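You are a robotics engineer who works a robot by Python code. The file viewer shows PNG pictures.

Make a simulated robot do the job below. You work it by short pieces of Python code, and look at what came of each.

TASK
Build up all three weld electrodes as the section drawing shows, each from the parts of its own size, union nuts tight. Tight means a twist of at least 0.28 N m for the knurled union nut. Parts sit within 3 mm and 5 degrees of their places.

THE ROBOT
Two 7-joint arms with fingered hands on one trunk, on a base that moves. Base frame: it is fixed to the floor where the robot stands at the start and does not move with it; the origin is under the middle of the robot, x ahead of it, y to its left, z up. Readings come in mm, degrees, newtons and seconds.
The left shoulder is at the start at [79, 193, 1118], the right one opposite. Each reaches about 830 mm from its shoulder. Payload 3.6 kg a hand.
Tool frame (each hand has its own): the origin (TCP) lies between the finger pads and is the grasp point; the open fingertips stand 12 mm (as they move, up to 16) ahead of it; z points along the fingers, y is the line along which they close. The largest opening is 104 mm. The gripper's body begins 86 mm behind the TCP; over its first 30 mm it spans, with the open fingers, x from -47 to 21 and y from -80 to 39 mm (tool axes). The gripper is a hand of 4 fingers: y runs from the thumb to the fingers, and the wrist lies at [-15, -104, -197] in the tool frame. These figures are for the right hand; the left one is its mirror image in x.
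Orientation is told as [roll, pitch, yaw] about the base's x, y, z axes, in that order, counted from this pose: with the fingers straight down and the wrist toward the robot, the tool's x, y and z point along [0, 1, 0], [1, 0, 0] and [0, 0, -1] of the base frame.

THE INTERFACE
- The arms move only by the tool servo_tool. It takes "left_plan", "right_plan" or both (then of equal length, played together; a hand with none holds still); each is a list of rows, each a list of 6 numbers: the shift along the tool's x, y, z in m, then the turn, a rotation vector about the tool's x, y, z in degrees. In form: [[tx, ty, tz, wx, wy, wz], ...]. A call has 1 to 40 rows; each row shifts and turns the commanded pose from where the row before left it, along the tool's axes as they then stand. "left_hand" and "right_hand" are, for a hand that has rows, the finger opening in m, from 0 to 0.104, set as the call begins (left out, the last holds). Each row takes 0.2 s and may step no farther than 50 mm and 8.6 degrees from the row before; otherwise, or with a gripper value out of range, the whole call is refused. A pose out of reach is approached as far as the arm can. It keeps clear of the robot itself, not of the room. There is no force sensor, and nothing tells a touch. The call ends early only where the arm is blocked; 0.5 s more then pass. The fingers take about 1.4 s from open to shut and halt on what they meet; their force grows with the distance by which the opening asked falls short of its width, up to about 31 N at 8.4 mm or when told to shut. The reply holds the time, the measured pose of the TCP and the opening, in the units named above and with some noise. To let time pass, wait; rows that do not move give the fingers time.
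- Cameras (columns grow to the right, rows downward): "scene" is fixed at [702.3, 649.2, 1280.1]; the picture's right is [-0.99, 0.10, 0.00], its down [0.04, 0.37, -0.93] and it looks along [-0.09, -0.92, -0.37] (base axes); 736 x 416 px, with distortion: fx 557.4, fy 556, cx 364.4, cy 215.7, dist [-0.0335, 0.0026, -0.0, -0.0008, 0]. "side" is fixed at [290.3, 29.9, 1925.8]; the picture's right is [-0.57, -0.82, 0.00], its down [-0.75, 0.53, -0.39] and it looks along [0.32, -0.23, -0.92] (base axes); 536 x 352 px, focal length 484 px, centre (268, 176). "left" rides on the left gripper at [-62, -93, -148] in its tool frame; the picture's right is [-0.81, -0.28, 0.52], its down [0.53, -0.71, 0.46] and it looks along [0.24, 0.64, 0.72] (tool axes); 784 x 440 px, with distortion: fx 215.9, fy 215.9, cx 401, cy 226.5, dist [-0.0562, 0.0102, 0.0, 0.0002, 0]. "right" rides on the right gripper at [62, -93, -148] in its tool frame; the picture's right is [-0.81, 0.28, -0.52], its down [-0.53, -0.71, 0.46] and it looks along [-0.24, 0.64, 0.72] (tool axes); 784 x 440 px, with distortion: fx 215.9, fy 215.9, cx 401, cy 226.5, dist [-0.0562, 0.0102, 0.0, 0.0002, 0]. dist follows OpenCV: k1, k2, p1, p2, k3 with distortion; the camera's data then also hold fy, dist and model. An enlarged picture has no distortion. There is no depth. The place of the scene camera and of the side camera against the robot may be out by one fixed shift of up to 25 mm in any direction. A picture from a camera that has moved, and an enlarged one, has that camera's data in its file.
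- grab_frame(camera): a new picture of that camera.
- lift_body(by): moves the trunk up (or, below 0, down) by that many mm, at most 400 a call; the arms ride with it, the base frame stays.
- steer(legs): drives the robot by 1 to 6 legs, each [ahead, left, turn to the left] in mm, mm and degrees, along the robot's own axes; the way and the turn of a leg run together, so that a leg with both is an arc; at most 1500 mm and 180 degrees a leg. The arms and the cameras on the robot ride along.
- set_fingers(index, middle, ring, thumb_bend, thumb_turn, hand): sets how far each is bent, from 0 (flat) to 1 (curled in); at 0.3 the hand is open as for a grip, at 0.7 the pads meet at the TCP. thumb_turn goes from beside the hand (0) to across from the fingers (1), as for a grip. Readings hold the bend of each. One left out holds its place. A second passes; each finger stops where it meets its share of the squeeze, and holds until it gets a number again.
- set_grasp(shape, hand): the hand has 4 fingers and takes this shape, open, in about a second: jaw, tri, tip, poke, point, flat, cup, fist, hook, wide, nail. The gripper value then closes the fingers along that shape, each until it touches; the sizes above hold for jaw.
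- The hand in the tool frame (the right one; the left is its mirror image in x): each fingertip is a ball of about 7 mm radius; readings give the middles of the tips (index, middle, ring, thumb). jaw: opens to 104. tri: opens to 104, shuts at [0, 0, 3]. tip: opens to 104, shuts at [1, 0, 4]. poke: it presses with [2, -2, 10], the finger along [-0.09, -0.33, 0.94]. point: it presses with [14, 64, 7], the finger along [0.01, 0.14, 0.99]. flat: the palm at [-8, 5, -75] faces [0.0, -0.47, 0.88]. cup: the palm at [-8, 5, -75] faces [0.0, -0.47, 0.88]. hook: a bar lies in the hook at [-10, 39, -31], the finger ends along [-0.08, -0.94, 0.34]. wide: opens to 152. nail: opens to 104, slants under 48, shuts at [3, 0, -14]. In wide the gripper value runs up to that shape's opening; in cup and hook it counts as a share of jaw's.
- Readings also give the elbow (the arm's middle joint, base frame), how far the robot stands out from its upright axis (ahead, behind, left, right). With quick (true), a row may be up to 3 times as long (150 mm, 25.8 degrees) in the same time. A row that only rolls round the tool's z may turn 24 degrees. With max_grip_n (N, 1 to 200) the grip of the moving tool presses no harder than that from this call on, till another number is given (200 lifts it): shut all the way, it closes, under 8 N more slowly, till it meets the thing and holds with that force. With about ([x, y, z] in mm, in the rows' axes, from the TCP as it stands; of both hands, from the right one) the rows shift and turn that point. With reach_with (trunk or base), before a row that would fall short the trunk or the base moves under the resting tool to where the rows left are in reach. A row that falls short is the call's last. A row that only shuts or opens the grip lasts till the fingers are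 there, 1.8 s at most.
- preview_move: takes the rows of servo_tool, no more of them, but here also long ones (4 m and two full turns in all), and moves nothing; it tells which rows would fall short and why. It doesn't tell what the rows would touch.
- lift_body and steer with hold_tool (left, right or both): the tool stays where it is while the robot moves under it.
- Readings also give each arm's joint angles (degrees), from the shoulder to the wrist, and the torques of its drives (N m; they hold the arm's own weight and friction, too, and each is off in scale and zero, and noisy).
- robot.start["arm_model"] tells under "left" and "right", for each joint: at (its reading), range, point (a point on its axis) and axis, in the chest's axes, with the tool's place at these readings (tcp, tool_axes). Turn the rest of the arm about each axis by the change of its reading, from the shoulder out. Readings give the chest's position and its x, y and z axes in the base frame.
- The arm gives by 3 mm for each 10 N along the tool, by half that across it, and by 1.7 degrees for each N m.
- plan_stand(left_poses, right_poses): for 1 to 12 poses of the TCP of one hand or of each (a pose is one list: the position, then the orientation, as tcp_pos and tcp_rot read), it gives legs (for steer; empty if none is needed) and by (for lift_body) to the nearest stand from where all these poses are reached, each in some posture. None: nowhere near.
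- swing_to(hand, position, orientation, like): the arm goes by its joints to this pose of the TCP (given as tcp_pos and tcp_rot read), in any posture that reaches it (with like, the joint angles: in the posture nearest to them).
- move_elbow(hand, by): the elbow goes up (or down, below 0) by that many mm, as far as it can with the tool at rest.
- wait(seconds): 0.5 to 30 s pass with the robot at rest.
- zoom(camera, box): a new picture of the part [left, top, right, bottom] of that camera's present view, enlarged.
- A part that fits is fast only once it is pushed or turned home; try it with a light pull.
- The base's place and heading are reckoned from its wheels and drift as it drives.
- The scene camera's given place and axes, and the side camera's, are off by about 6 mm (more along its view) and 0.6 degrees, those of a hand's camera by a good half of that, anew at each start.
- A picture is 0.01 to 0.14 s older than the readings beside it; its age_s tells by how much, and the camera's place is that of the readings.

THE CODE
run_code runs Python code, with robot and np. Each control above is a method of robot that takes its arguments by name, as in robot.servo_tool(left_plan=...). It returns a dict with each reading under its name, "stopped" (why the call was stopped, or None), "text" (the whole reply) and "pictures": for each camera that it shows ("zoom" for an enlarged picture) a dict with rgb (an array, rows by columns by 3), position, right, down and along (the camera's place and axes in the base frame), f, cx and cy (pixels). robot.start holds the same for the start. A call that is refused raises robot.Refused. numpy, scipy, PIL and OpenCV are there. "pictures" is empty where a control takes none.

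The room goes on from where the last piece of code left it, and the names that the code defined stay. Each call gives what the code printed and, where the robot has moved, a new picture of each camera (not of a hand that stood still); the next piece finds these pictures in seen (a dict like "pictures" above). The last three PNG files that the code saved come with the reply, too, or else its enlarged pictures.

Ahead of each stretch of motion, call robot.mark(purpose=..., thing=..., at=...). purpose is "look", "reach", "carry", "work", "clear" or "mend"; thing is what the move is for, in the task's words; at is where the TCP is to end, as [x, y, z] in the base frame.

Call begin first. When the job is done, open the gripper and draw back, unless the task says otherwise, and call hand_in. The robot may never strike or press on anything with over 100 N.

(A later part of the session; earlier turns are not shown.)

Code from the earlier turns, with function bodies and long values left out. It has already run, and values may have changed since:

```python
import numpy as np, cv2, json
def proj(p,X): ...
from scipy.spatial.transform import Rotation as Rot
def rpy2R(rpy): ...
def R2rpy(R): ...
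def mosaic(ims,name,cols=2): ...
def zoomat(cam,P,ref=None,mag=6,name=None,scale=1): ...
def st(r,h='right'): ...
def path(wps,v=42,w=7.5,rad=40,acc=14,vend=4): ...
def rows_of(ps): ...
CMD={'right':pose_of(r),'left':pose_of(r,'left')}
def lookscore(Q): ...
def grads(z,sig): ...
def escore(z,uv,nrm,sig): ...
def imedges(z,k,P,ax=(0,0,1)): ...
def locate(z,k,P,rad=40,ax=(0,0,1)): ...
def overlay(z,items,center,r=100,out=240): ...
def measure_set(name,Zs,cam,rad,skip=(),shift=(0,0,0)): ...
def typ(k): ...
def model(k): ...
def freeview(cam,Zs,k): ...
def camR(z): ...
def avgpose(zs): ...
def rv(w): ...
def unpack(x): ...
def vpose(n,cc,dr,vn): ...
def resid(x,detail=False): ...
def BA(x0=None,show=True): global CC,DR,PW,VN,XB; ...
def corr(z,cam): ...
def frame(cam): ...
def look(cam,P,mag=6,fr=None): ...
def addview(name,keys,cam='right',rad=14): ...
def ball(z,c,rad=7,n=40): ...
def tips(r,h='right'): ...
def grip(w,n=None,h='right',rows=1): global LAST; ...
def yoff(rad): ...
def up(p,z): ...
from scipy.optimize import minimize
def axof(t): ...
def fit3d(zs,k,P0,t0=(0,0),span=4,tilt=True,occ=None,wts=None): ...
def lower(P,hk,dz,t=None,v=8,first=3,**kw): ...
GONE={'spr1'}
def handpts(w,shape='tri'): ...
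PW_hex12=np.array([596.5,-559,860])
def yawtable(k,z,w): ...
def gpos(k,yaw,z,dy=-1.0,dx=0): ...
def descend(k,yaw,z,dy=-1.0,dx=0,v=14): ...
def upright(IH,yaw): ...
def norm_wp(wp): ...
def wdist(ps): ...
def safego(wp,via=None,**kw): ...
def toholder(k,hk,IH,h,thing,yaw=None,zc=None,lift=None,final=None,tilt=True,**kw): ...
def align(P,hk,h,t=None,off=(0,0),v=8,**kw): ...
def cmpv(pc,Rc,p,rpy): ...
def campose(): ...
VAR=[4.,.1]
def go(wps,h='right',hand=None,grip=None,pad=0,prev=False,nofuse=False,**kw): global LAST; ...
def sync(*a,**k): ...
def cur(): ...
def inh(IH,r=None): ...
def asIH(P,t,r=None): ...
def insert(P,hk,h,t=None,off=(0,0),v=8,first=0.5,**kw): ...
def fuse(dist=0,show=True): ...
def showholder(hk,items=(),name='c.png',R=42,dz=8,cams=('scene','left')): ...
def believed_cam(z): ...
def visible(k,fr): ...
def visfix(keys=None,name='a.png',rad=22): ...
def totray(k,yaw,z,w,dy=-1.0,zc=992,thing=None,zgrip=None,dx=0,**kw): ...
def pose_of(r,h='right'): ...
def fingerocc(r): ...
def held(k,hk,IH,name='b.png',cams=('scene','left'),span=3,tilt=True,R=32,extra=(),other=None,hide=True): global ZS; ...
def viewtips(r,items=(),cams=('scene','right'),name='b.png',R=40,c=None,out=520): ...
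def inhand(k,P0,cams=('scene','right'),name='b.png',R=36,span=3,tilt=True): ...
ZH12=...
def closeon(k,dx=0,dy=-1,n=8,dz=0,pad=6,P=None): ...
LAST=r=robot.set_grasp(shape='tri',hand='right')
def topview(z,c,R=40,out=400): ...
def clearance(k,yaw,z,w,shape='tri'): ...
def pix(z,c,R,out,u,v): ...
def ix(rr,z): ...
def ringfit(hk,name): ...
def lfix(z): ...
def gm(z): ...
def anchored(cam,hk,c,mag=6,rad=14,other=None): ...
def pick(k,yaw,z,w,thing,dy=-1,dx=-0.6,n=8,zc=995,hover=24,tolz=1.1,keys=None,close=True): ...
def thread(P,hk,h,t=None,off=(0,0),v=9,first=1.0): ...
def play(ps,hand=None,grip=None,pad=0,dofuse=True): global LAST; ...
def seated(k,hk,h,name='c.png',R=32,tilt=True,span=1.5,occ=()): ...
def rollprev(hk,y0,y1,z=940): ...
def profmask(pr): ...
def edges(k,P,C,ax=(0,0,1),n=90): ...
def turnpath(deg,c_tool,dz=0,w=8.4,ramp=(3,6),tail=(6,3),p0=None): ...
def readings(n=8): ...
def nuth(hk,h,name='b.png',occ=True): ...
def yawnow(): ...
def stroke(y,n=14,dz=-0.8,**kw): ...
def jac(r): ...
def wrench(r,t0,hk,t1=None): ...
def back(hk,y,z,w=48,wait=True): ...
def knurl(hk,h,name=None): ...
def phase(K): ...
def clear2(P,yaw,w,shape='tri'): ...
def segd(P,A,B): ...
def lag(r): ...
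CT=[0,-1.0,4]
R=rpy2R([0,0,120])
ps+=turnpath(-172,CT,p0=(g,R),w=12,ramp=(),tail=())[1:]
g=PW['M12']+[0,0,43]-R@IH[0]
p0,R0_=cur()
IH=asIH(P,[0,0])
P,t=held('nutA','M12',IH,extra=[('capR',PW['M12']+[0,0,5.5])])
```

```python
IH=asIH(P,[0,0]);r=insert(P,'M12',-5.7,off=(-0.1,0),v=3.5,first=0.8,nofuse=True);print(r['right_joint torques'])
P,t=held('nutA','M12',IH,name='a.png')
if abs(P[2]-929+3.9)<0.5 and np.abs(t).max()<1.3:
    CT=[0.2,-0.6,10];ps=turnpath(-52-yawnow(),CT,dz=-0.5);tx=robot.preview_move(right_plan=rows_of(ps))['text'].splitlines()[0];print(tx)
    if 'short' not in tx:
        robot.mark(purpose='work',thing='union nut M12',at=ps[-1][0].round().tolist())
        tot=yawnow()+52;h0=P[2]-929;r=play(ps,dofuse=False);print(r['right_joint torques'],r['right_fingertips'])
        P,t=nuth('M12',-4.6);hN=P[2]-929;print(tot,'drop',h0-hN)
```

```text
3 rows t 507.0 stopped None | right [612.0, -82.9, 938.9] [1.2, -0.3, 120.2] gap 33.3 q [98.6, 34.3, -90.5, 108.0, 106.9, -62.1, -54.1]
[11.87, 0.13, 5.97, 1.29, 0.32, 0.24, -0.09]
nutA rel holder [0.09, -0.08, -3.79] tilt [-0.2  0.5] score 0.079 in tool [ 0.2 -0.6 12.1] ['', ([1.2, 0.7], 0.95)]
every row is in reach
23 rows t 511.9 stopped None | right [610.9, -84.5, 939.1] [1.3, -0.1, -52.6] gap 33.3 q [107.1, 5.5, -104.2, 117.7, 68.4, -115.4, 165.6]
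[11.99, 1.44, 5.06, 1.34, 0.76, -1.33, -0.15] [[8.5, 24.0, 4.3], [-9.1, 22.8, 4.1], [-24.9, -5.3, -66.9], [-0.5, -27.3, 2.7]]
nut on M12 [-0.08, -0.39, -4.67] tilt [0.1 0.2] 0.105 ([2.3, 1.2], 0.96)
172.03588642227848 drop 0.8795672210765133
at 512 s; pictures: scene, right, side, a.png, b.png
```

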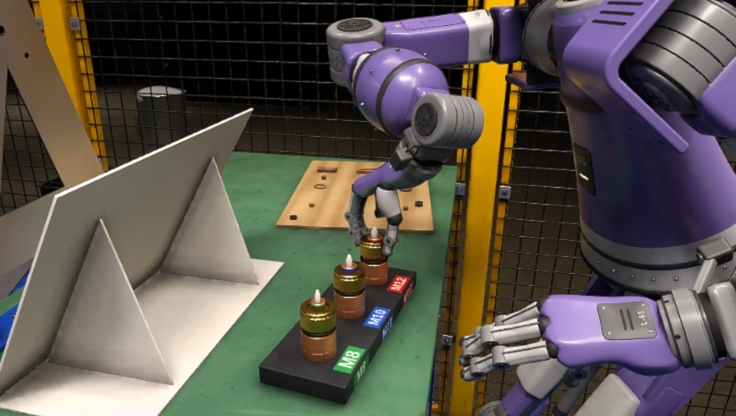

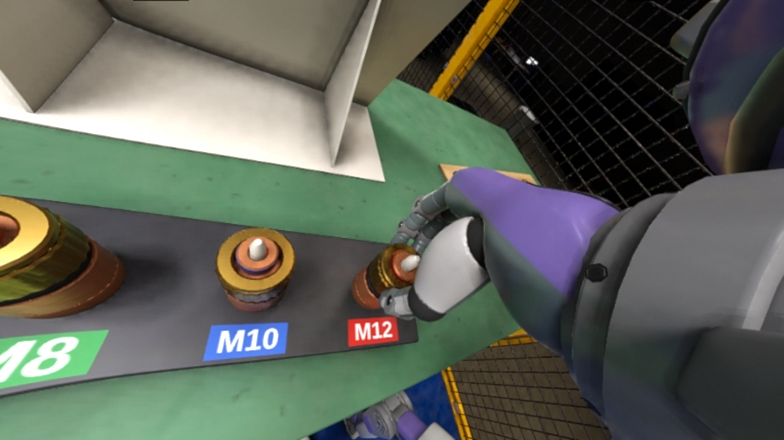

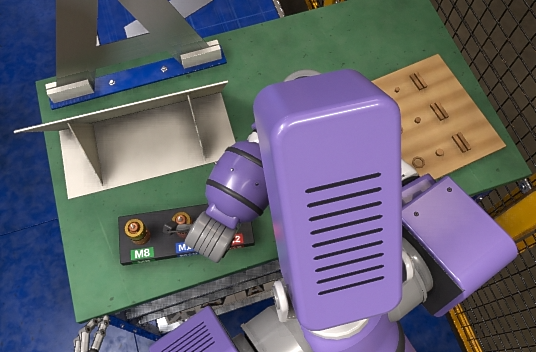

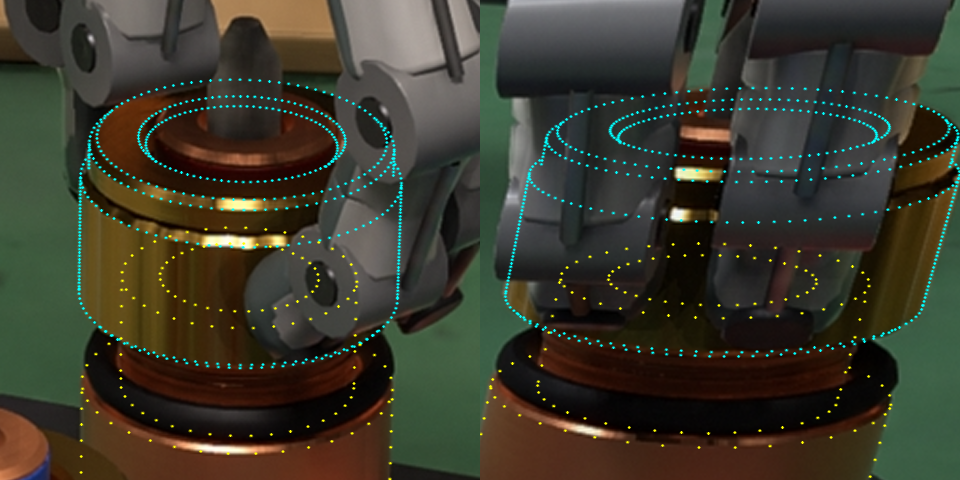

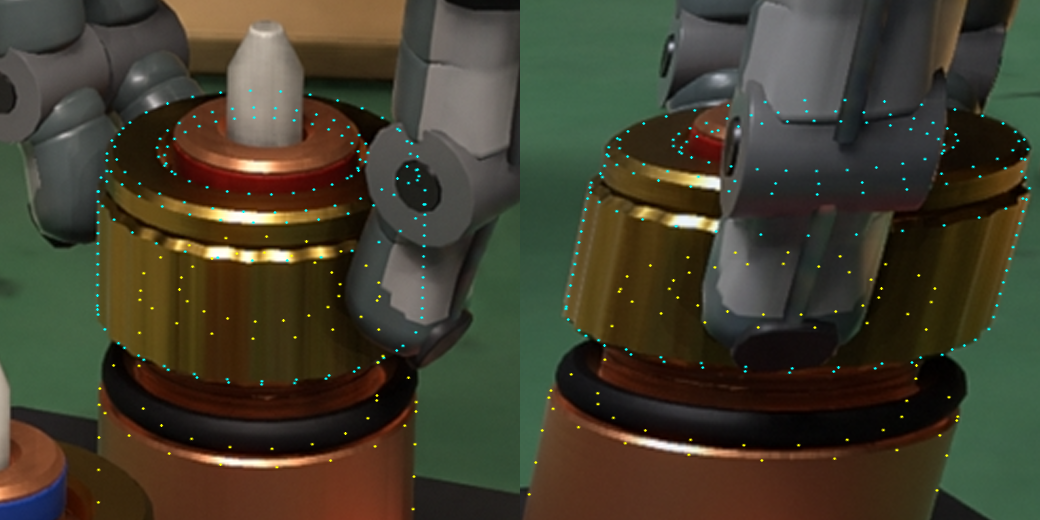

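```python
CT=[0,-1.2,4]
for i in range(5):
    r=back('M12',122,937.2-0.45*i)
    if r['stopped']: break
    r=stroke(-48,n=14,dz=-0.7);tot+=170
    P,t=nuth('M12',hN-0.7);h2=P[2]-929;d=hN-h2;hN=h2;print('drop',round(d,2),'total',round(tot),'lag',round(lag(r),2))
    if d<0.4 or r['stopped'] or np.linalg.norm((P-PW['M12'])[:2])>1: break
```

```text
24 rows t 517.0 stopped None | right [611.4, -83.5, 937.3] [1.3, -0.1, 84.2] gap 46.9 q [141.6, 18.6, -146.8, 122.5, 45.7, -0.5, 52.2]
   read-cmd [ 0.6 -0.1  0.1] cam-cmd [ 0.5 -0.5  1. ] rot [0.05, 0.12, -37.81]
   centre off [ 0.  -0.3] z 937.5
22 rows t 522.4 stopped None | right [612.7, -84.9, 938.0] [1.1, -0.1, -61.8] gap 35.0 q [108.2, 3.9, -104.6, 113.3, 74.6, -114.7, 172.8]
   torques [13.36, 2.0, 5.14, 0.81, 0.11, -1.56, -0.04] tips [[8.2, 22.9, 3.8], [-8.6, 23.3, 3.5], [-24.9, -3.9, -66.8], [1.0, -28.1, 3.0]]
nut on M12 [0.23, -0.09, -5.18] tilt [-0.3  0.3] 0.088 ([1.7, 0.2], 0.97)
drop 0.51 total 342 lag -13.91
23 rows t 527.5 stopped None | right [613.2, -81.3, 937.7] [1.4, -0.3, 84.2] gap 48.7 q [144.2, 18.4, -147.0, 123.3, 44.0, -0.1, 54.8]
   read-cmd [2.4 2.1 1. ] cam-cmd [0.2 1.9 1.2] rot [0.16, 0.1, -37.82]
   centre off [0.5 1.1] z 937.4
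22 rows t 532.7 stopped None | right [613.2, -84.5, 937.5] [1.0, 0.2, -62.1] gap 34.0 q [108.0, 4.1, -104.2, 113.3, 74.6, -114.9, 172.7]
   torques [15.27, 2.4, 6.23, -0.36, -1.29, -1.68, 0.18] tips [[7.6, 22.1, 4.0], [-9.8, 23.5, 3.8], [-25.1, -5.3, -66.6], [-1.0, -28.0, 2.9]]
nut on M12 [0.05, -0.15, -5.77] tilt [-0.   0.4] 0.092 ([0.4, 0.1], 0.97)
drop 0.59 total 512 lag -14.16
23 rows t 537.9 stopped None | right [613.9, -83.3, 935.9] [1.3, -0.3, 84.1] gap 48.5 q [143.4, 18.6, -147.1, 122.9, 41.6, -0.1, 56.7]
   read-cmd [ 3.1  0.1 -0.4] cam-cmd [ 2.4 -1.8  1. ] rot [0.07, -0.0, -37.92]
   centre off [ 1.4 -0.6] z 936.5
22 rows t 542.9 stopped None | right [611.9, -85.6, 935.2] [0.9, 0.0, -62.1] gap 32.3 q [108.4, 4.0, -104.4, 113.4, 74.9, -114.8, 172.9]
   torques [15.2, 2.11, 6.63, -1.24, -1.93, -1.44, 0.3] tips [[8.1, 23.3, 3.9], [-9.6, 21.2, 3.9], [-25.2, -3.5, -64.9], [-0.7, -27.8, 2.8]]
nut on M12 [0.19, 0.06, -6.4] tilt [-0.2  0.2] 0.093 ([-1.6, 0.0], 0.97)
drop 0.63 total 682 lag -14.19
23 rows t 548.0 stopped None | right [613.3, -82.3, 935.2] [1.6, -0.4, 84.0] gap 48.4 q [144.5, 18.4, -147.1, 123.3, 42.3, 0.0, 56.8]
   read-cmd [ 2.5  1.1 -0.6] cam-cmd [2.  0.  0.1] rot [0.03, 0.24, -38.06]
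   centre off [1.1 0.2] z 935.7
22 rows t 553.0 stopped None | right [612.7, -85.5, 933.9] [1.0, -0.2, -61.4] gap 32.4 q [109.4, 3.9, -104.4, 114.1, 75.2, -115.0, 172.8]
   torques [15.19, 1.64, 7.18, -1.49, -2.39, -0.89, 0.36] tips [[9.7, 22.4, 3.9], [-9.0, 21.4, 3.7], [-26.0, -5.4, -66.2], [-1.1, -27.8, 3.4]]
nut on M12 [0.1, -0.03, -7.05] tilt [-0.   0.2] 0.096 ([-3.0, 0.1], 0.97)
drop 0.65 total 852 lag -13.43
23 rows t 558.0 stopped None | right [615.1, -82.9, 936.7] [1.4, -0.5, 83.5] gap 48.0 q [143.2, 18.9, -146.5, 123.1, 43.9, -0.9, 55.0]
   read-cmd [4.3 0.5 1.3] cam-cmd [2.9 0.5 0.8] rot [0.12, 0.05, -38.52]
   centre off [1.9 0.2] z 936.1
22 rows t 562.8 stopped None | right [611.4, -86.1, 936.9] [1.1, -0.1, -61.7] gap 33.4 q [109.4, 3.9, -104.3, 114.1, 75.3, -115.0, 173.0]
   torques [15.72, 0.6, 7.52, -1.75, -2.4, -1.11, 0.41] tips [[7.6, 21.8, 4.3], [-9.3, 20.8, 3.1], [-25.3, -3.2, -65.6], [-1.8, -26.9, 2.6]]
nut on M12 [0.2, 0.22, -7.52] tilt [-0.3  0.2] 0.098 ([-1.8, 0.8], 0.96)
drop 0.47 total 1022 lag -13.74
at 563 s; pictures: scene, right, side, b.png
```

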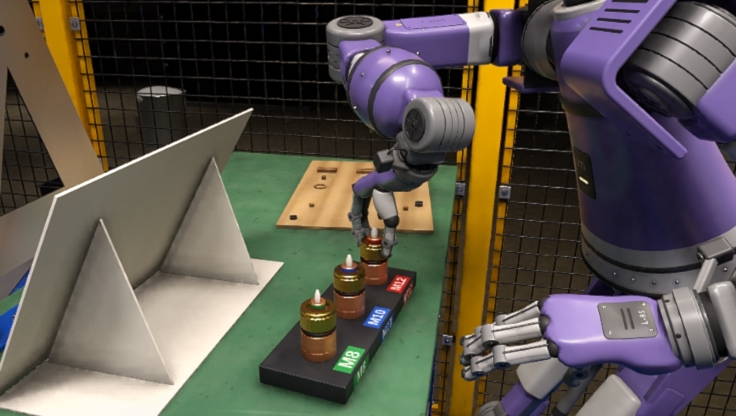

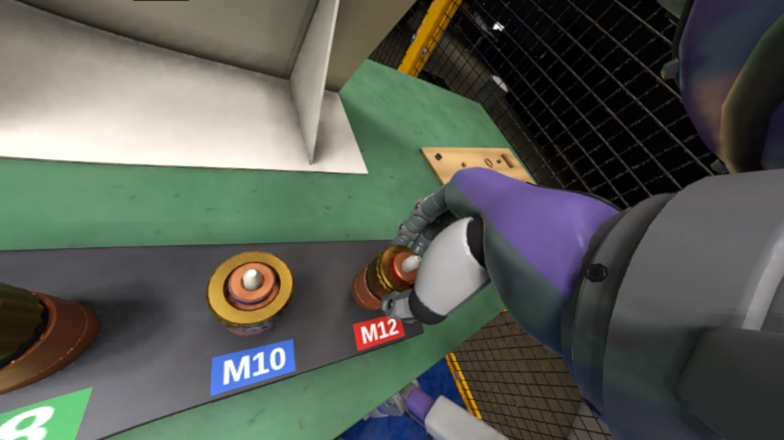

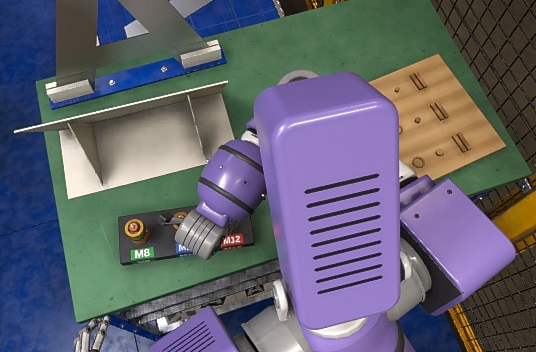

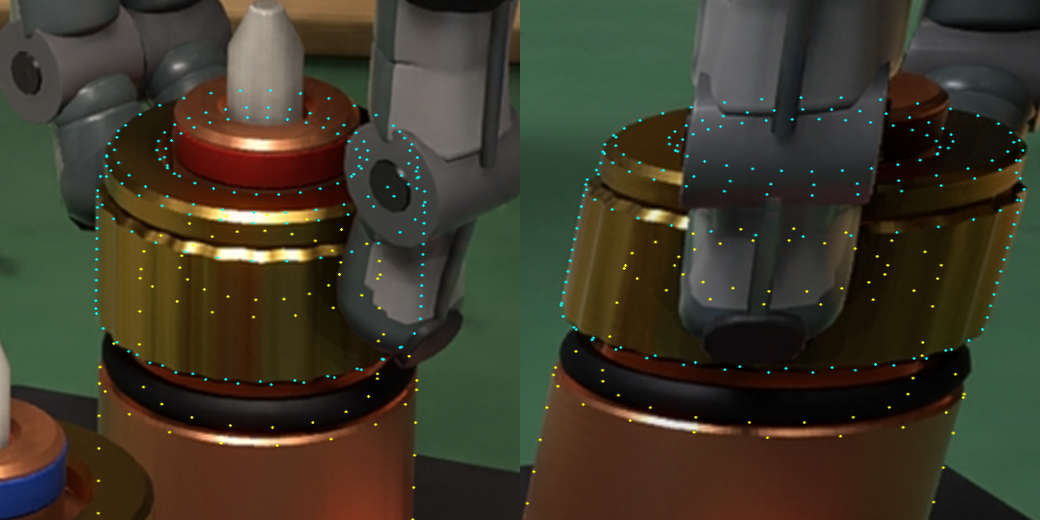

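```python
print(LAST['text'].splitlines()[-3:]);tot=172+5*146
r=grip(48);print(r['text'].splitlines()[-1])
p1,R1=pose_of(r);p2,R2=campose();print(p1,R2rpy(R1),p2,R2rpy(R2))
CMD['right']=((p1+p2)/2,Rot.from_matrix(np.array([R1,R2])).mean().as_matrix());VAR[:]=[.4,.01]
viewtips(r,[('nutA',PW['M12']+[0,0,-7.5])],R=42,c=PW['M12']+[0,0,4])
def backpath(hk,y,z):
    p,R=cur();ps=turnpath(y-yawnow(),CT,ramp=(4,),tail=(6,3));c=p+R@np.array(CT);d=np.r_[PW[hk][:2]-c[:2],z-p[2]]
    return [(a+d*min(1,i/6),b) for i,(a,b) in enumerate(ps)]
for y in (70,78,100): print(y,robot.preview_move(right_plan=rows_of(backpath('M12',y,935)))['text'].splitlines()[0])
```

```text
['stands out: [432.0, 260.0, 493.0, 260.0]', 'chest position: [291.4, -88.8, 1230.2]', 'chest axes: [[0.9209, 0.0021, -0.3898], [-0.0021, 1.0, 0.0005], [0.3898, 0.0004, 0.9209]]']
t 564.3 stopped None | right [616.0, -84.2, 936.3] [1.1, -0.1, -61.7] gap 48.2 q [109.6, 3.9, -104.4, 113.4, 75.2, -114.7, 172.4]
   tips [[7.7, 30.9, 4.1], [-9.3, 31.3, 4.0], [-24.7, -7.2, -56.8], [0.2, -32.5, 3.0]] [0.52, 0.52, 0.96, 0.51, 1.0] None
chest axes: [[0.9207, 0.0019, -0.3903], [-0.0021, 1.0, 0.0], [0.3903, 0.0008, 0.9207]]
[616.  -84.2 936.3] [  1.1  -0.1 -61.7] [616.2 -85.7 936.7] [  1.1  -0.  -61.7]
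70 every row is in reach
78 every row is in reach
100 right hand would fall short: row 19 (row 19: joint 3 at its end (1 is at the shoulder); short by 0.0 mm and 6.0 degrees; another posture of the arm reaches the last pose; with reach_with the robot looks for a place from which the rows are in reach)
at 564 s; pictures: scene, right, side, b.png
```

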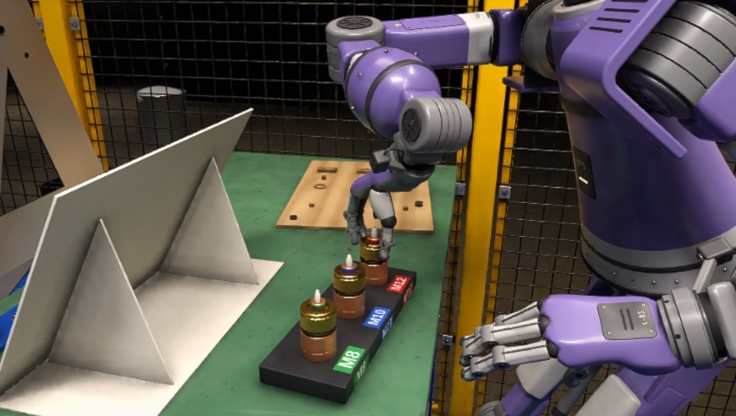

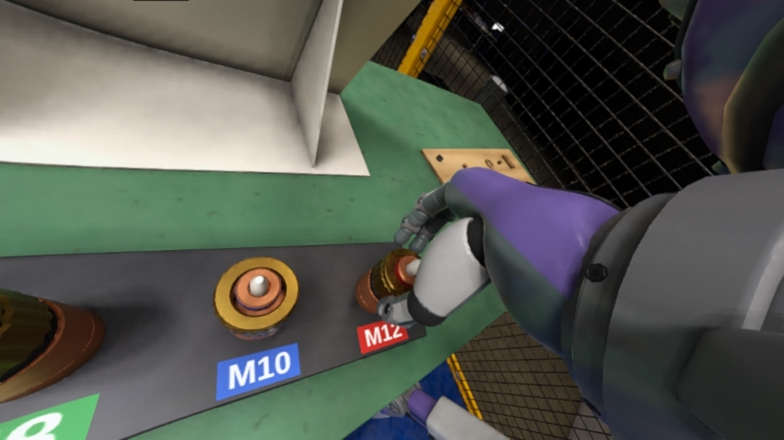

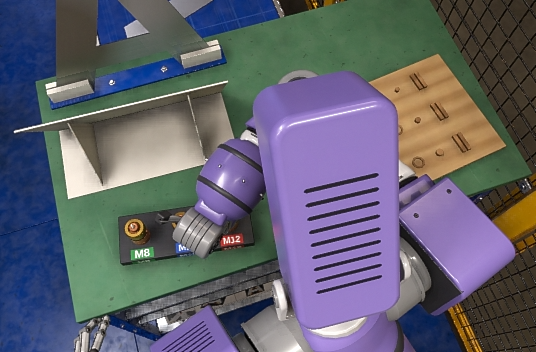

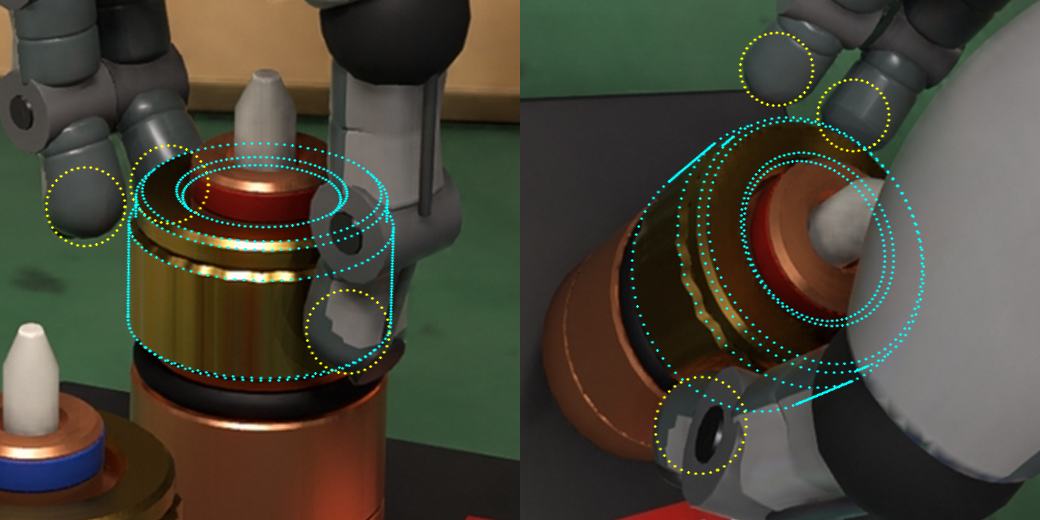

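```python
def okyaw(r):
    e=r['right_tcp_rot'][2]-yawnow()
    if abs(e)>2.5 or r['stopped']: raise RuntimeError('yaw off %.1f'%e)
robot.mark(purpose='work',thing='union nut M12',at=[612,-85,935])
r=back('M12',74,935.2,wait=False);okyaw(r)
ps=turnpath(-50-yawnow(),CT);print(robot.preview_move(right_plan=rows_of(ps))['text'].splitlines()[0])
r=stroke(-50,n=16,dz=-0.5);okyaw(r);tot+=124
P,t=nuth('M12',hN-0.5);h2=P[2]-929;d=hN-h2;hN=h2;print('drop',round(d,2),'total',round(tot),'lag',round(lag(r),2))
```

```text
18 rows t 568.4 stopped None | right [611.5, -83.1, 935.8] [1.0, -0.2, 73.9] gap 48.1 q [138.9, 25.6, -139.7, 127.8, 42.6, -14.9, 59.7]
   read-cmd [-0.3  0.2  0.6] cam-cmd [-1.8 -0.4  1.3] rot [0.12, -0.12, -0.09]
   centre off [-0.7 -0. ] z 935.9
every row is in reach
18 rows t 573.1 stopped None | right [612.3, -83.4, 934.8] [1.1, -0.2, -50.1] gap 33.2 q [113.9, 4.1, -108.4, 118.9, 71.8, -109.6, 166.3]
   torques [12.68, 1.23, 5.52, 0.18, 0.04, -1.44, -0.01] tips [[8.8, 23.2, 4.5], [-8.8, 23.1, 4.2], [-25.1, -5.4, -66.1], [0.2, -26.5, 3.3]]
nut on M12 [0.03, -0.36, -8.18] tilt [0.  0.3] 0.113 ([1.5, 0.0], 0.97)
drop 0.66 total 1026 lag -0.19
at 573 s; pictures: scene, right, side, b.png
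```

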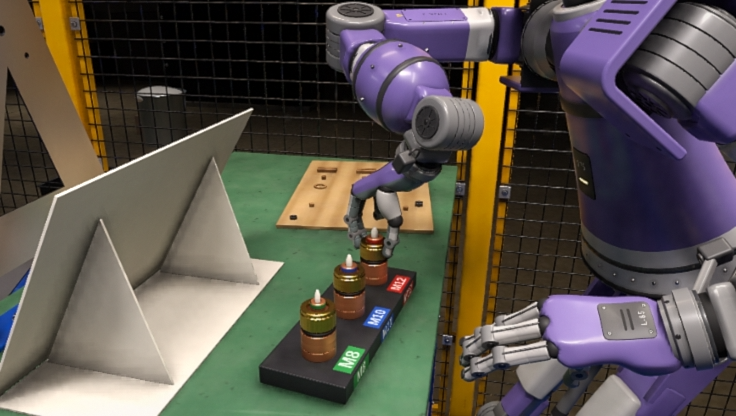

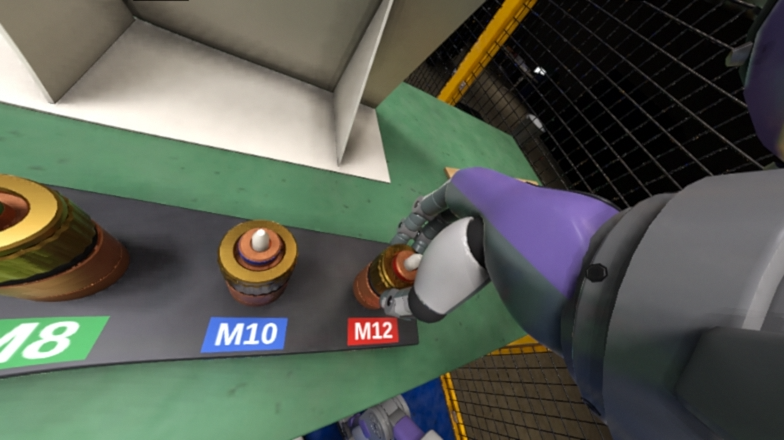

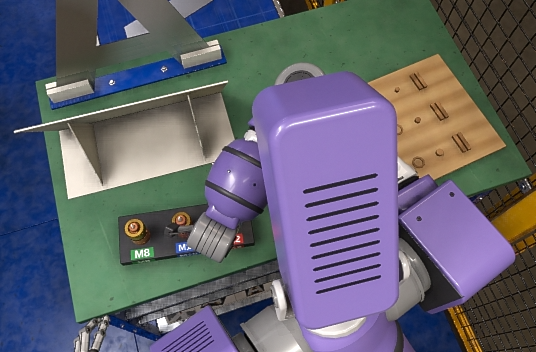

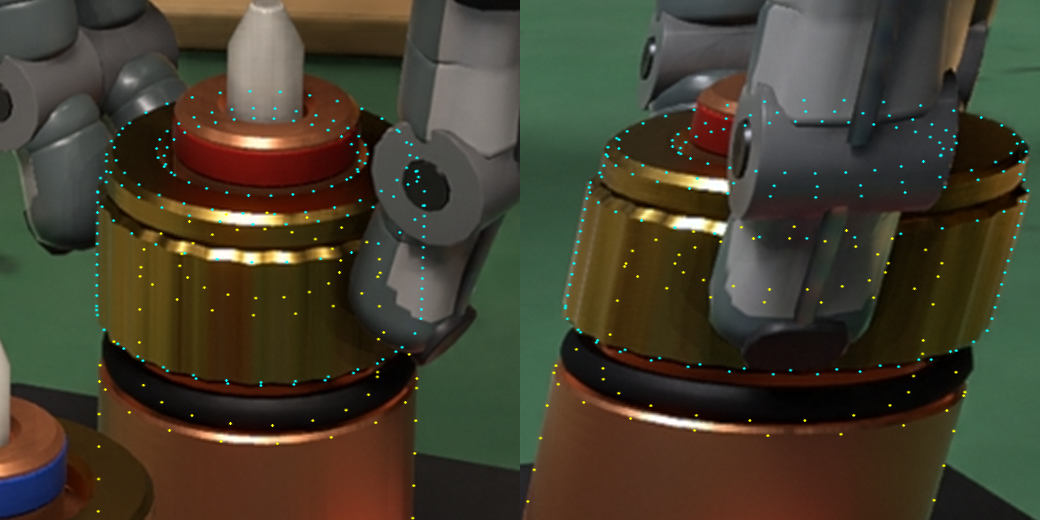

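```python
tx=robot.preview_move(right_plan=rows_of(backpath('M12',72,934.6)))['text'].splitlines()[0];print(tx);assert 'short' not in tx
r=back('M12',72,934.6);okyaw(r)
r=stroke(-24,n=30,dz=-0.3,tail=(6,5,3));okyaw(r);tot+=96;rg=r
print('lag',round(lag(r),2),'tot',tot)
P,t=nuth('M12',hN-0.3);hN=P[2]-929;K=[knurl('M12',hN)];ph=phase(K[-1])[0];print(ph)
```

```text
every row is in reach
17 rows t 577.8 stopped None | right [611.1, -83.0, 935.6] [1.3, -0.2, 72.0] gap 47.9 q [137.9, 26.0, -139.2, 127.9, 40.8, -16.3, 62.5]
   read-cmd [-0.7  0.3  1. ] cam-cmd [-0.4 -1.1  1. ] rot [0.11, 0.19, -0.05]
   centre off [-0.3 -0.2] z 935.2
15 rows t 581.9 stopped None | right [610.8, -83.3, 935.4] [1.2, -0.2, -23.3] gap 27.0 q [111.6, 11.3, -108.5, 129.3, 53.8, -106.2, 143.1]
   torques [13.59, 1.82, 5.76, -0.37, -0.89, -1.6, 0.23] tips [[10.5, 22.1, 4.0], [-10.0, 23.4, 4.6], [-26.1, -3.8, -65.7], [-5.1, -24.8, 2.5]]
lag 0.64 tot 1122
nut on M12 [0.14, 0.22, -8.35] tilt [-0.2  0. ] 0.132 ([0.9, 0.1], 0.97)
1.4156526540591574
at 582 s; pictures: scene, right, side, b.png
```

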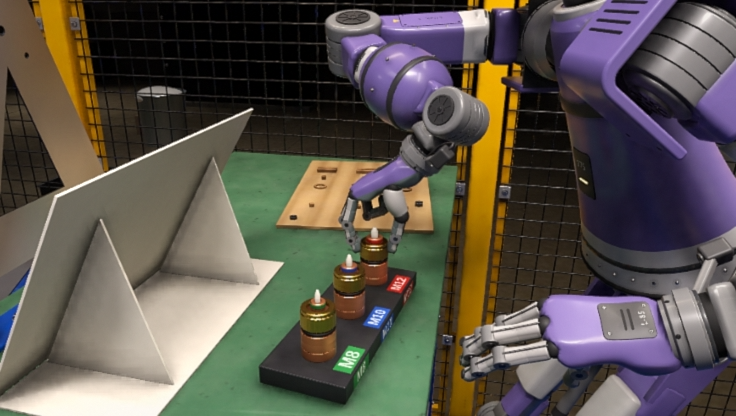

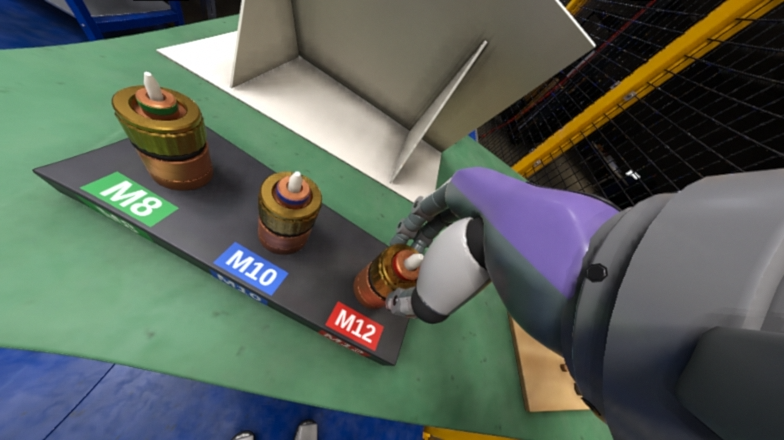

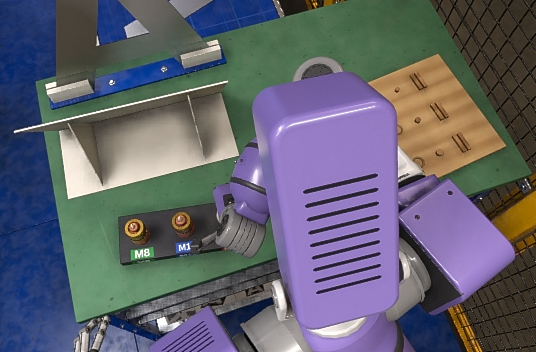

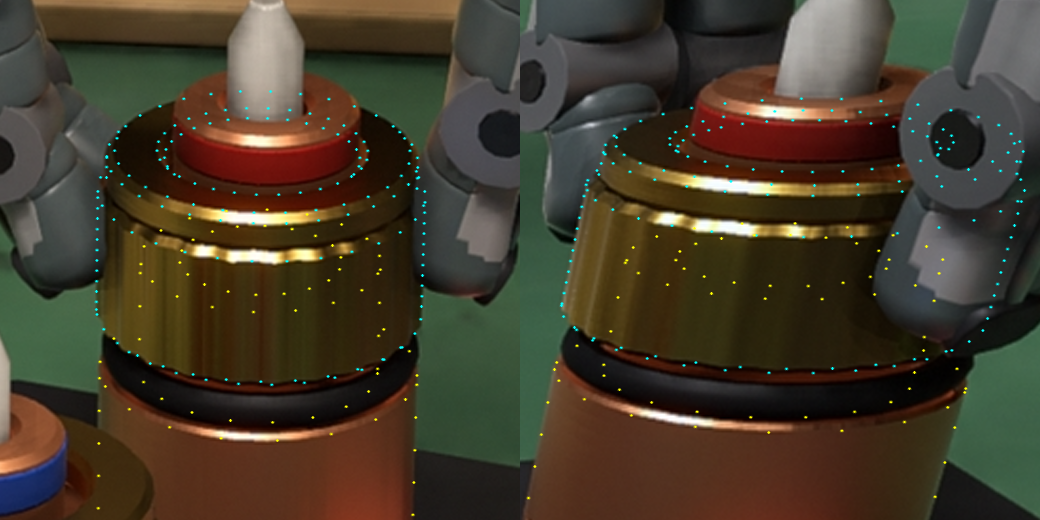

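```python
ps=turnpath(-15,CT,w=5,ramp=(),tail=());r=play(ps,dofuse=False);okyaw(r);rg=r;l1=lag(r);print('  ',r['right_joint torques'],r['right_fingertips'],'lag',round(l1,2))
p2=phase(knurl('M12',hN))[0];print('nut turned',round((ph-p2+1)%15-1,1))
if l1>0.75:
    robot.mark(purpose='clear',thing='union nut M12',at=[612,-85,995])
    r=grip(52);print(r['right_joint torques'],'lag',round(l1,2),'->',round(lag(r),2),'twist by give %.2f'%((l1-lag(r))/1.7));W=wrench(rg,r['right_joint torques'],'M12')
    print('phase',p2,phase(knurl('M12',hN)));fuse(100);P,t=nuth('M12',hN)
```

```text
3 rows t 582.9 stopped None | right [612.5, -84.8, 933.8] [1.0, -0.4, -38.0] gap 26.9 q [112.0, 7.1, -107.8, 123.8, 63.1, -109.8, 155.8]
   [14.42, 1.83, 6.43, -1.28, -1.18, -1.47, 0.59] [[9.4, 22.6, 3.4], [-8.6, 23.4, 2.0], [-26.1, -3.8, -65.7], [-5.1, -24.8, 2.5]] lag 0.97
nut turned 12.0
t 584.4 stopped None | right [614.2, -85.0, 934.6] [0.9, -0.4, -38.8] gap 52.5 q [112.0, 7.0, -107.7, 123.1, 63.6, -109.9, 156.2]
   tips [[9.3, 32.7, 4.5], [-9.0, 33.0, 3.5], [-25.7, -7.0, -55.9], [0.6, -34.2, 2.3]] [0.5, 0.5, 0.95, 0.5, 1.0] None
[12.33, -0.02, 5.92, 0.93, -0.32, -0.5, -0.06] lag 0.97 -> 0.08 twist by give 0.52
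   F [5.7, -0.1, 1.9] M ['-0.14', '0.05', '-0.67'] sd Mz 0.12 res ['-0.07', '0.02', '0.02', '0.00', '-0.00', '-0.00', '-0.00']
phase 4.4578149088906756 (np.float64(5.170449891143854), np.float64(0.5696954388396046))
   read-cmd [ 2.3  0.5 -0.3] cam-cmd [ 1.6 -0.2  0.1] rot [-0.33, -0.03, 0.08]
nut on M12 [-0.06, 0.02, -8.42] tilt [0.1 0.2] 0.122 ([0.5, 0.2], 0.96)
at 584 s; pictures: scene, right, side, b.png
```

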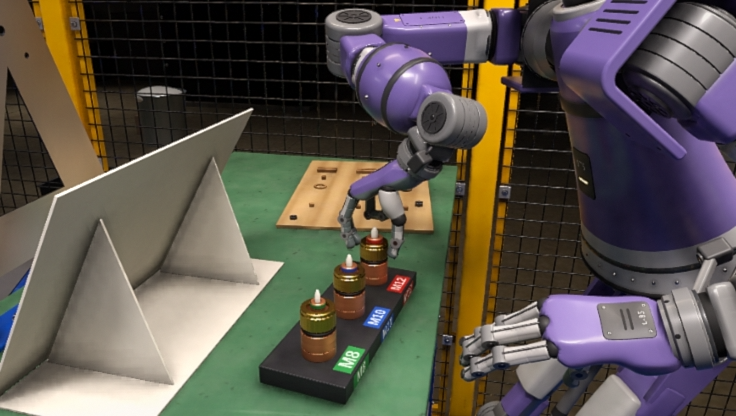

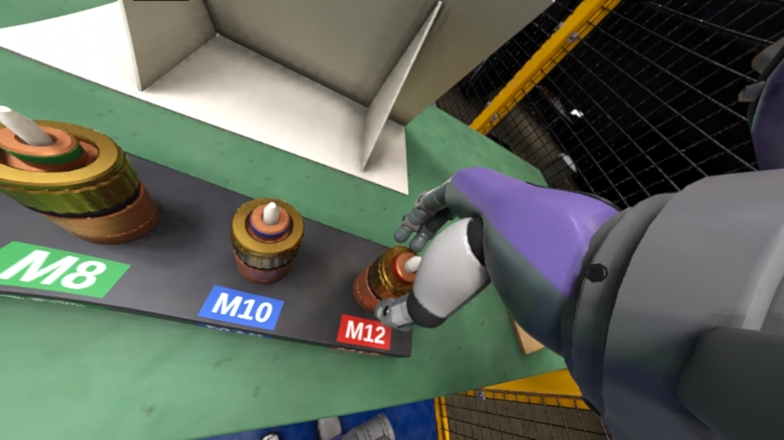

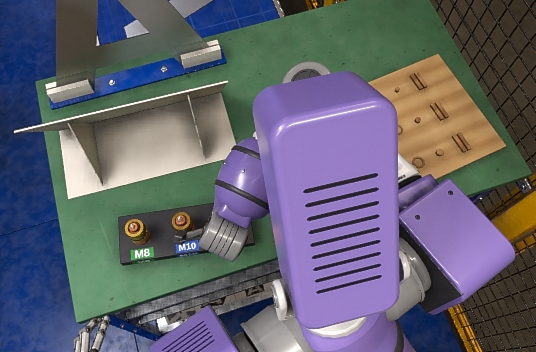

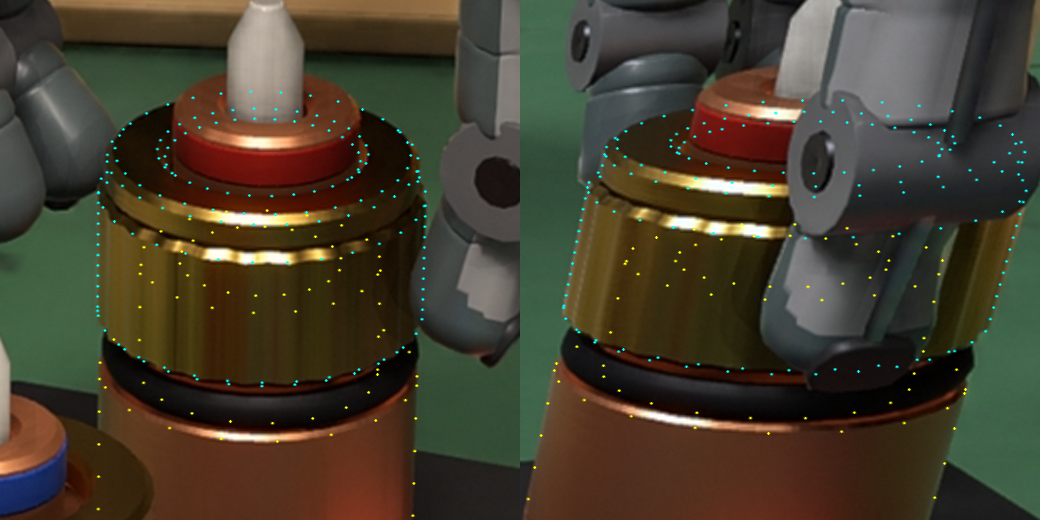

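```python
print(len(ZH12),[z['position'] for z in ZH12])
ims=[]
for k,Pk in(('hex8',PW['hex8']),('hex10',PW['hex10']),('hex12',PW_hex12)):
    c=Pk+[0,0,4]
    for cam in('scene','side'):
        z=look(cam,c,6);ims.append(overlay(z,[],proj(z,c),24*z['f']/((c-z['position'])@z['along']),300))
for z in ZH12:
    c=PW_hex12+[0,0,4];ims.append(overlay(z,[],proj(z,c),30*z['f']/((c-z['position'])@z['along']),300))
mosaic(ims,'b.png',6 if len(ims)>8 else 4)
```

```text
4 [array([ 510.9, -539.4, 1045.6]), array([ 706.3,  662.6, 1283.7]), array([ 290.7,   41.7, 1932.8]), array([ 519.5, -503.8, 1018.9])]
at 584 s; pictures: b.png
```

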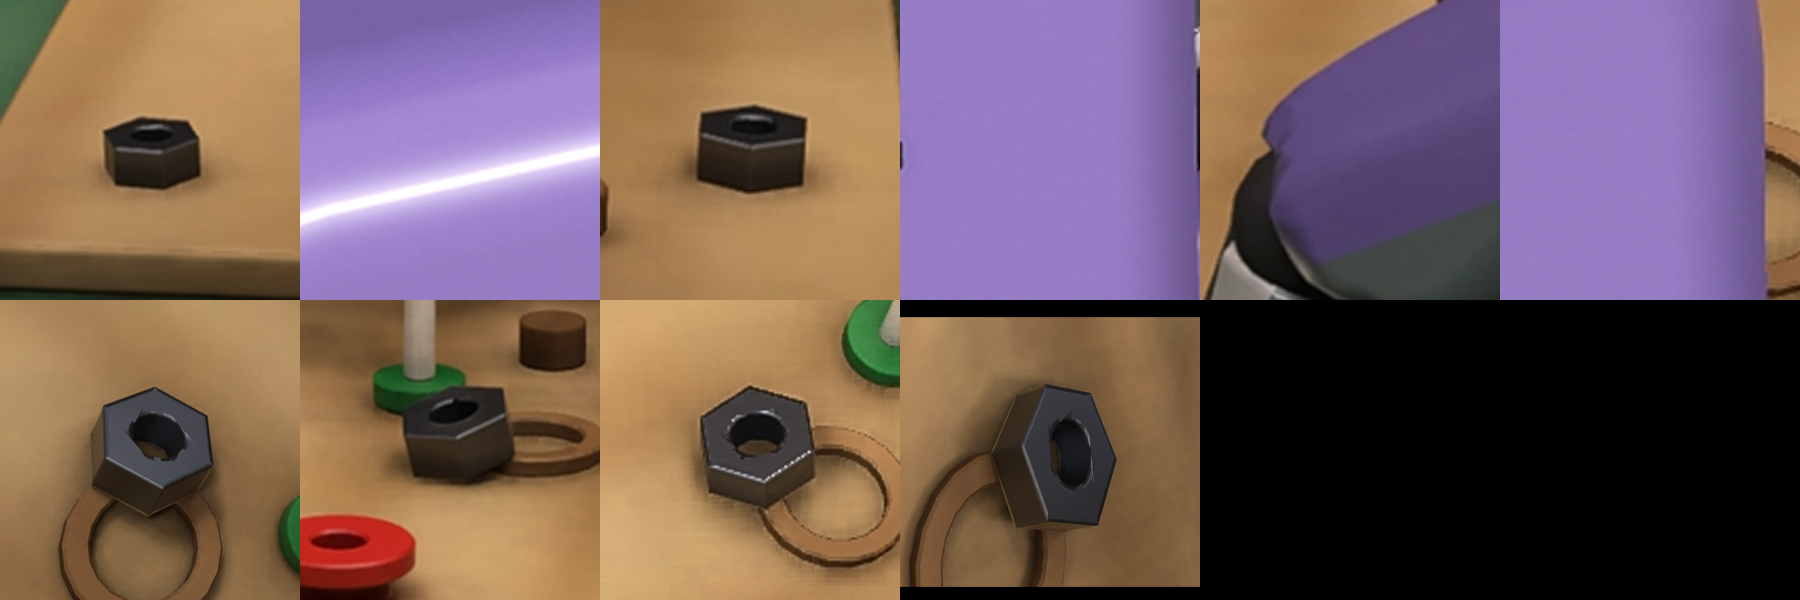

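```python
HEX={'hex8':[13,6.4,3.6],'hex10':[16.5,8,4.4],'hex12':[19.2,9.6,5.2]}
def hexR(t,phi):
    ax=axof(t);ax=ax/np.linalg.norm(ax);w=np.cross([0,0,1.],ax);s=np.linalg.norm(w)
    return (rv(w/s*np.degrees(np.arcsin(s))) if s>1e-9 else np.eye(3))@rv([0,0,phi])
def hexedges(dim,P,Rm,C,occ=None,hole=True,m=10):
    af,h,rh=dim;rc=af/2/np.cos(np.pi/6);c=Rm.T@(C-P);a=np.radians(np.arange(6)*60.);N=np.c_[np.cos(a),np.sin(a),0*a];vis=N@c>af/2
    V=rc*np.c_[np.cos(a-np.pi/6),np.sin(a-np.pi/6),0*a];s=(np.arange(m)+.5)/m*.9+.05;X=[];T=[]
    def seg(p,q,s=s): X.append(p+(q-p)*s[:,None]);T.append(np.tile((q-p)/np.linalg.norm(q-p),(len(s),1)))
    for i in range(6):
        p,q=V[i],V[(i+1)%6]
        if vis[i] or c[2]>h: seg(p+[0,0,h],q+[0,0,h])
        if vis[i] or c[2]<0: seg(p,q)
        if vis[i]!=vis[i-1]: seg(p,p+[0,0,h])
    if hole and c[2]>h+5:
        th=np.linspace(0,2*np.pi,20,endpoint=False);X.append(np.c_[rh*np.cos(th),rh*np.sin(th),0*th+h]);T.append(np.c_[-np.sin(th),np.cos(th),0*th])
    X=P+np.concatenate(X)@Rm.T;T=np.concatenate(T)@Rm.T
    if occ is not None:
        d=C-X;d/=np.linalg.norm(d,axis=1)[:,None];keep=np.ones(len(X),bool)
        for cc,rr in occ:
            t=np.maximum(((cc-X)*d).sum(1),0);keep&=np.linalg.norm(X+d*t[:,None]-cc,axis=1)>rr
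        if keep.sum()>5: X,T=X[keep],T[keep]
    return X,T
def hexscore(z,dim,P,Rm,occ=None,extra=0):
    X,T=hexedges(dim,P,Rm,z['position'],occ);uv=proj(z,X);t=proj(z,X+T*.1)-uv;t/=np.linalg.norm(t,axis=1)[:,None]+1e-9
    ppm=z['f']/((P-z['position'])@z['along']);return escore(z,uv[None],np.c_[-t[:,1],t[:,0]],round(float(np.clip(round(ppm*0.3,1),1.2,2.5))+extra,1))[0]
def hexfit(zs,k,P0,phi0=None,t0=(0,0),free='xyp',occ=None,span=1.5,dim=None):
    x0=np.r_[P0,0 if phi0 is None else phi0,t0,(dim or HEX[k])].astype(float);idx=[i for i,c in enumerate('xyzpttahr') if c in free];sc=np.array([.6,.6,.6,4,3,3,.4,.4,.3])
    def full(y): x=x0.copy();x[idx]=y*sc[idx]+x0[idx];return x
    def f(y,e=0):
        x=full(y);Rm=hexR(x[4:6],x[3]);return -np.mean([hexscore(z,x[6:9],x[:3]+[0,0,x[7]/2]-Rm[:,2]*x[7]/2,Rm,occ,e) for z in zs])
    rng=np.random.default_rng(0);S=rng.uniform(-1,1,(160,len(idx)))*np.array([span/.6]*3+[7.5 if phi0 is None else 2,1.5,1.5,.5,.5,.3])[idx];S[0]=0
    S=S[np.argsort([f(y,1.5) for y in S])[:4]];best=None
    for y in S:
        for e in(1.0,0):
            o=minimize(f,y,args=(e,),method='Nelder-Mead',options=dict(initial_simplex=np.vstack([y,y+np.eye(len(y))*(.8 if e else .4)]),xatol=.04,fatol=2e-5,maxfev=400));y=o.x
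        if best is None or o.fun<best.fun:best=o
    x=full(best.x);Rm=hexR(x[4:6],x[3]);P=x[:3]+[0,0,x[7]/2]-Rm[:,2]*x[7]/2
    print(k,'P',P.round(2).tolist(),'phi %.1f'%(x[3]%60),'tilt',x[4:6].round(1),'dim',x[6:9].round(1),'score %.3f'%-best.fun);return P,x[3]%60,x[4:6],x[6:9]
def hexshow(zs,dim,P,phi,t,name='b.png',R=22,out=400,more=None):
    ims=[];c=P+[0,0,dim[1]/2]
    for z in zs: ims.append(overlay(z,[(proj(z,hexedges(dim,P,hexR(t,phi),z['position'])[0]),(0,255,255))]+(more(z) if more else []),proj(z,c),R*z['f']/((c-z['position'])@z['along']),out))
    if name: mosaic(ims,name,len(ims))
    return ims
H12=hexfit(ZH12,'hex12',PW_hex12+[0,0,1.5],t0=(10,4),free='xyzptah',span=2);ims=hexshow(ZH12,H12[3],*H12[:3],name=None,out=300)
HP={}
for k in('hex8','hex10'):
    z=look('scene',PW[k]+[0,0,4],6);HP[k]=hexfit([z],k,PW[k],free='xypah',span=1);ims+=hexshow([z],HP[k][3],*HP[k][:3],name=None,out=300,R=16)
mosaic(ims,'b.png',6)
```

```text
hex12 P [594.15, -559.29, 863.7] phi 56.6 tilt [13.2  7.1] dim [21.   8.7  5.2] score 0.194
hex8 P [737.7, -387.69, 860.17] phi 13.5 tilt [0. 0.] dim [13.5  6.6  3.6] score 0.267
hex10 P [469.83, -444.42, 860.17] phi 47.0 tilt [0. 0.] dim [16.7  8.2  4.4] score 0.291
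at 584 s; pictures: b.png
```

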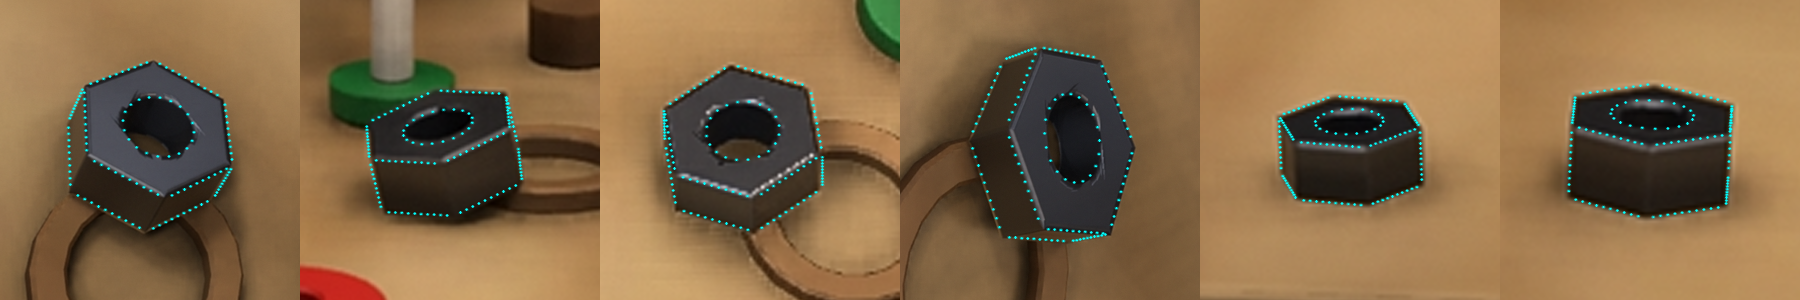

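```python
HEX={'hex8':[13.4,6.4,3.6],'hex10':[16.7,8.0,4.4],'hex12':[20.2,9.6,5.2]}
PW['hex8']=np.array([737.8,-387.3,860.2]);PW['hex10']=np.array([470.0,-444.1,860.2])
p0,R0_=cur();y0=yawnow();g=gpos('hex8',13.5,915,dy=0,dx=3)
robot.mark(purpose='reach',thing='M8 sample nut',at=up(g,862).round().tolist())
r=safego([(up(p0,992),y0),([668,-290,985],-12),(up(g,945),13.5),(g,13.5)],via=1,rad=[14,130,22])
r=LAST=robot.set_grasp(shape='nail',hand='right');st(r);print(r['right_fingertips'],r['right_bend']);print(r['text'].splitlines()[0])
fuse(0)
zs=[look('scene',PW['hex8']+[0,0,4],6),believed_cam(zoomat('right',PW['hex8']+[0,0,4],frame('right'),6))]
a=hexfit(zs[1:],'hex8',PW['hex8'],13.5,free='xyp',span=3);hexshow(zs,HEX['hex8'],a[0],a[1],a[2])
```

```text
14 rows t 587.6 stopped None | right [738.5, -390.5, 914.3] [0.2, 0.0, 13.6] gap 52.0 q [123.5, 73.8, -125.9, 112.8, 55.3, -34.8, 44.7]
   read-cmd [-0.  -0.3 -0.7] cam-cmd [-0.4  0.7 -1.2] rot [0.19, 0.1, 0.02]
t 588.5 stopped None | right [738.6, -390.3, 914.8] [0.2, -0.1, 13.6] gap 98.5 q [123.6, 73.8, -125.9, 112.9, 55.3, -34.8, 44.8]
[[0.7, 58.5, 2.4], [-8.7, -3.4, -43.4], [-24.7, -6.8, -55.1], [-0.6, -58.8, 1.6]] [0.31, 0.91, 0.95, 0.33, 0.97]
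time: 588.5
   read-cmd [ 0.3 -0.3  0.6] cam-cmd [-0.1  0.7  0.1] rot [0.08, -0.04, -0.0]
hex8 P [738.18, -386.85, 860.2] phi 14.7 tilt [0. 0.] dim [13.4  6.4  3.6] score 0.235
at 589 s; pictures: scene, right, side, b.png
```

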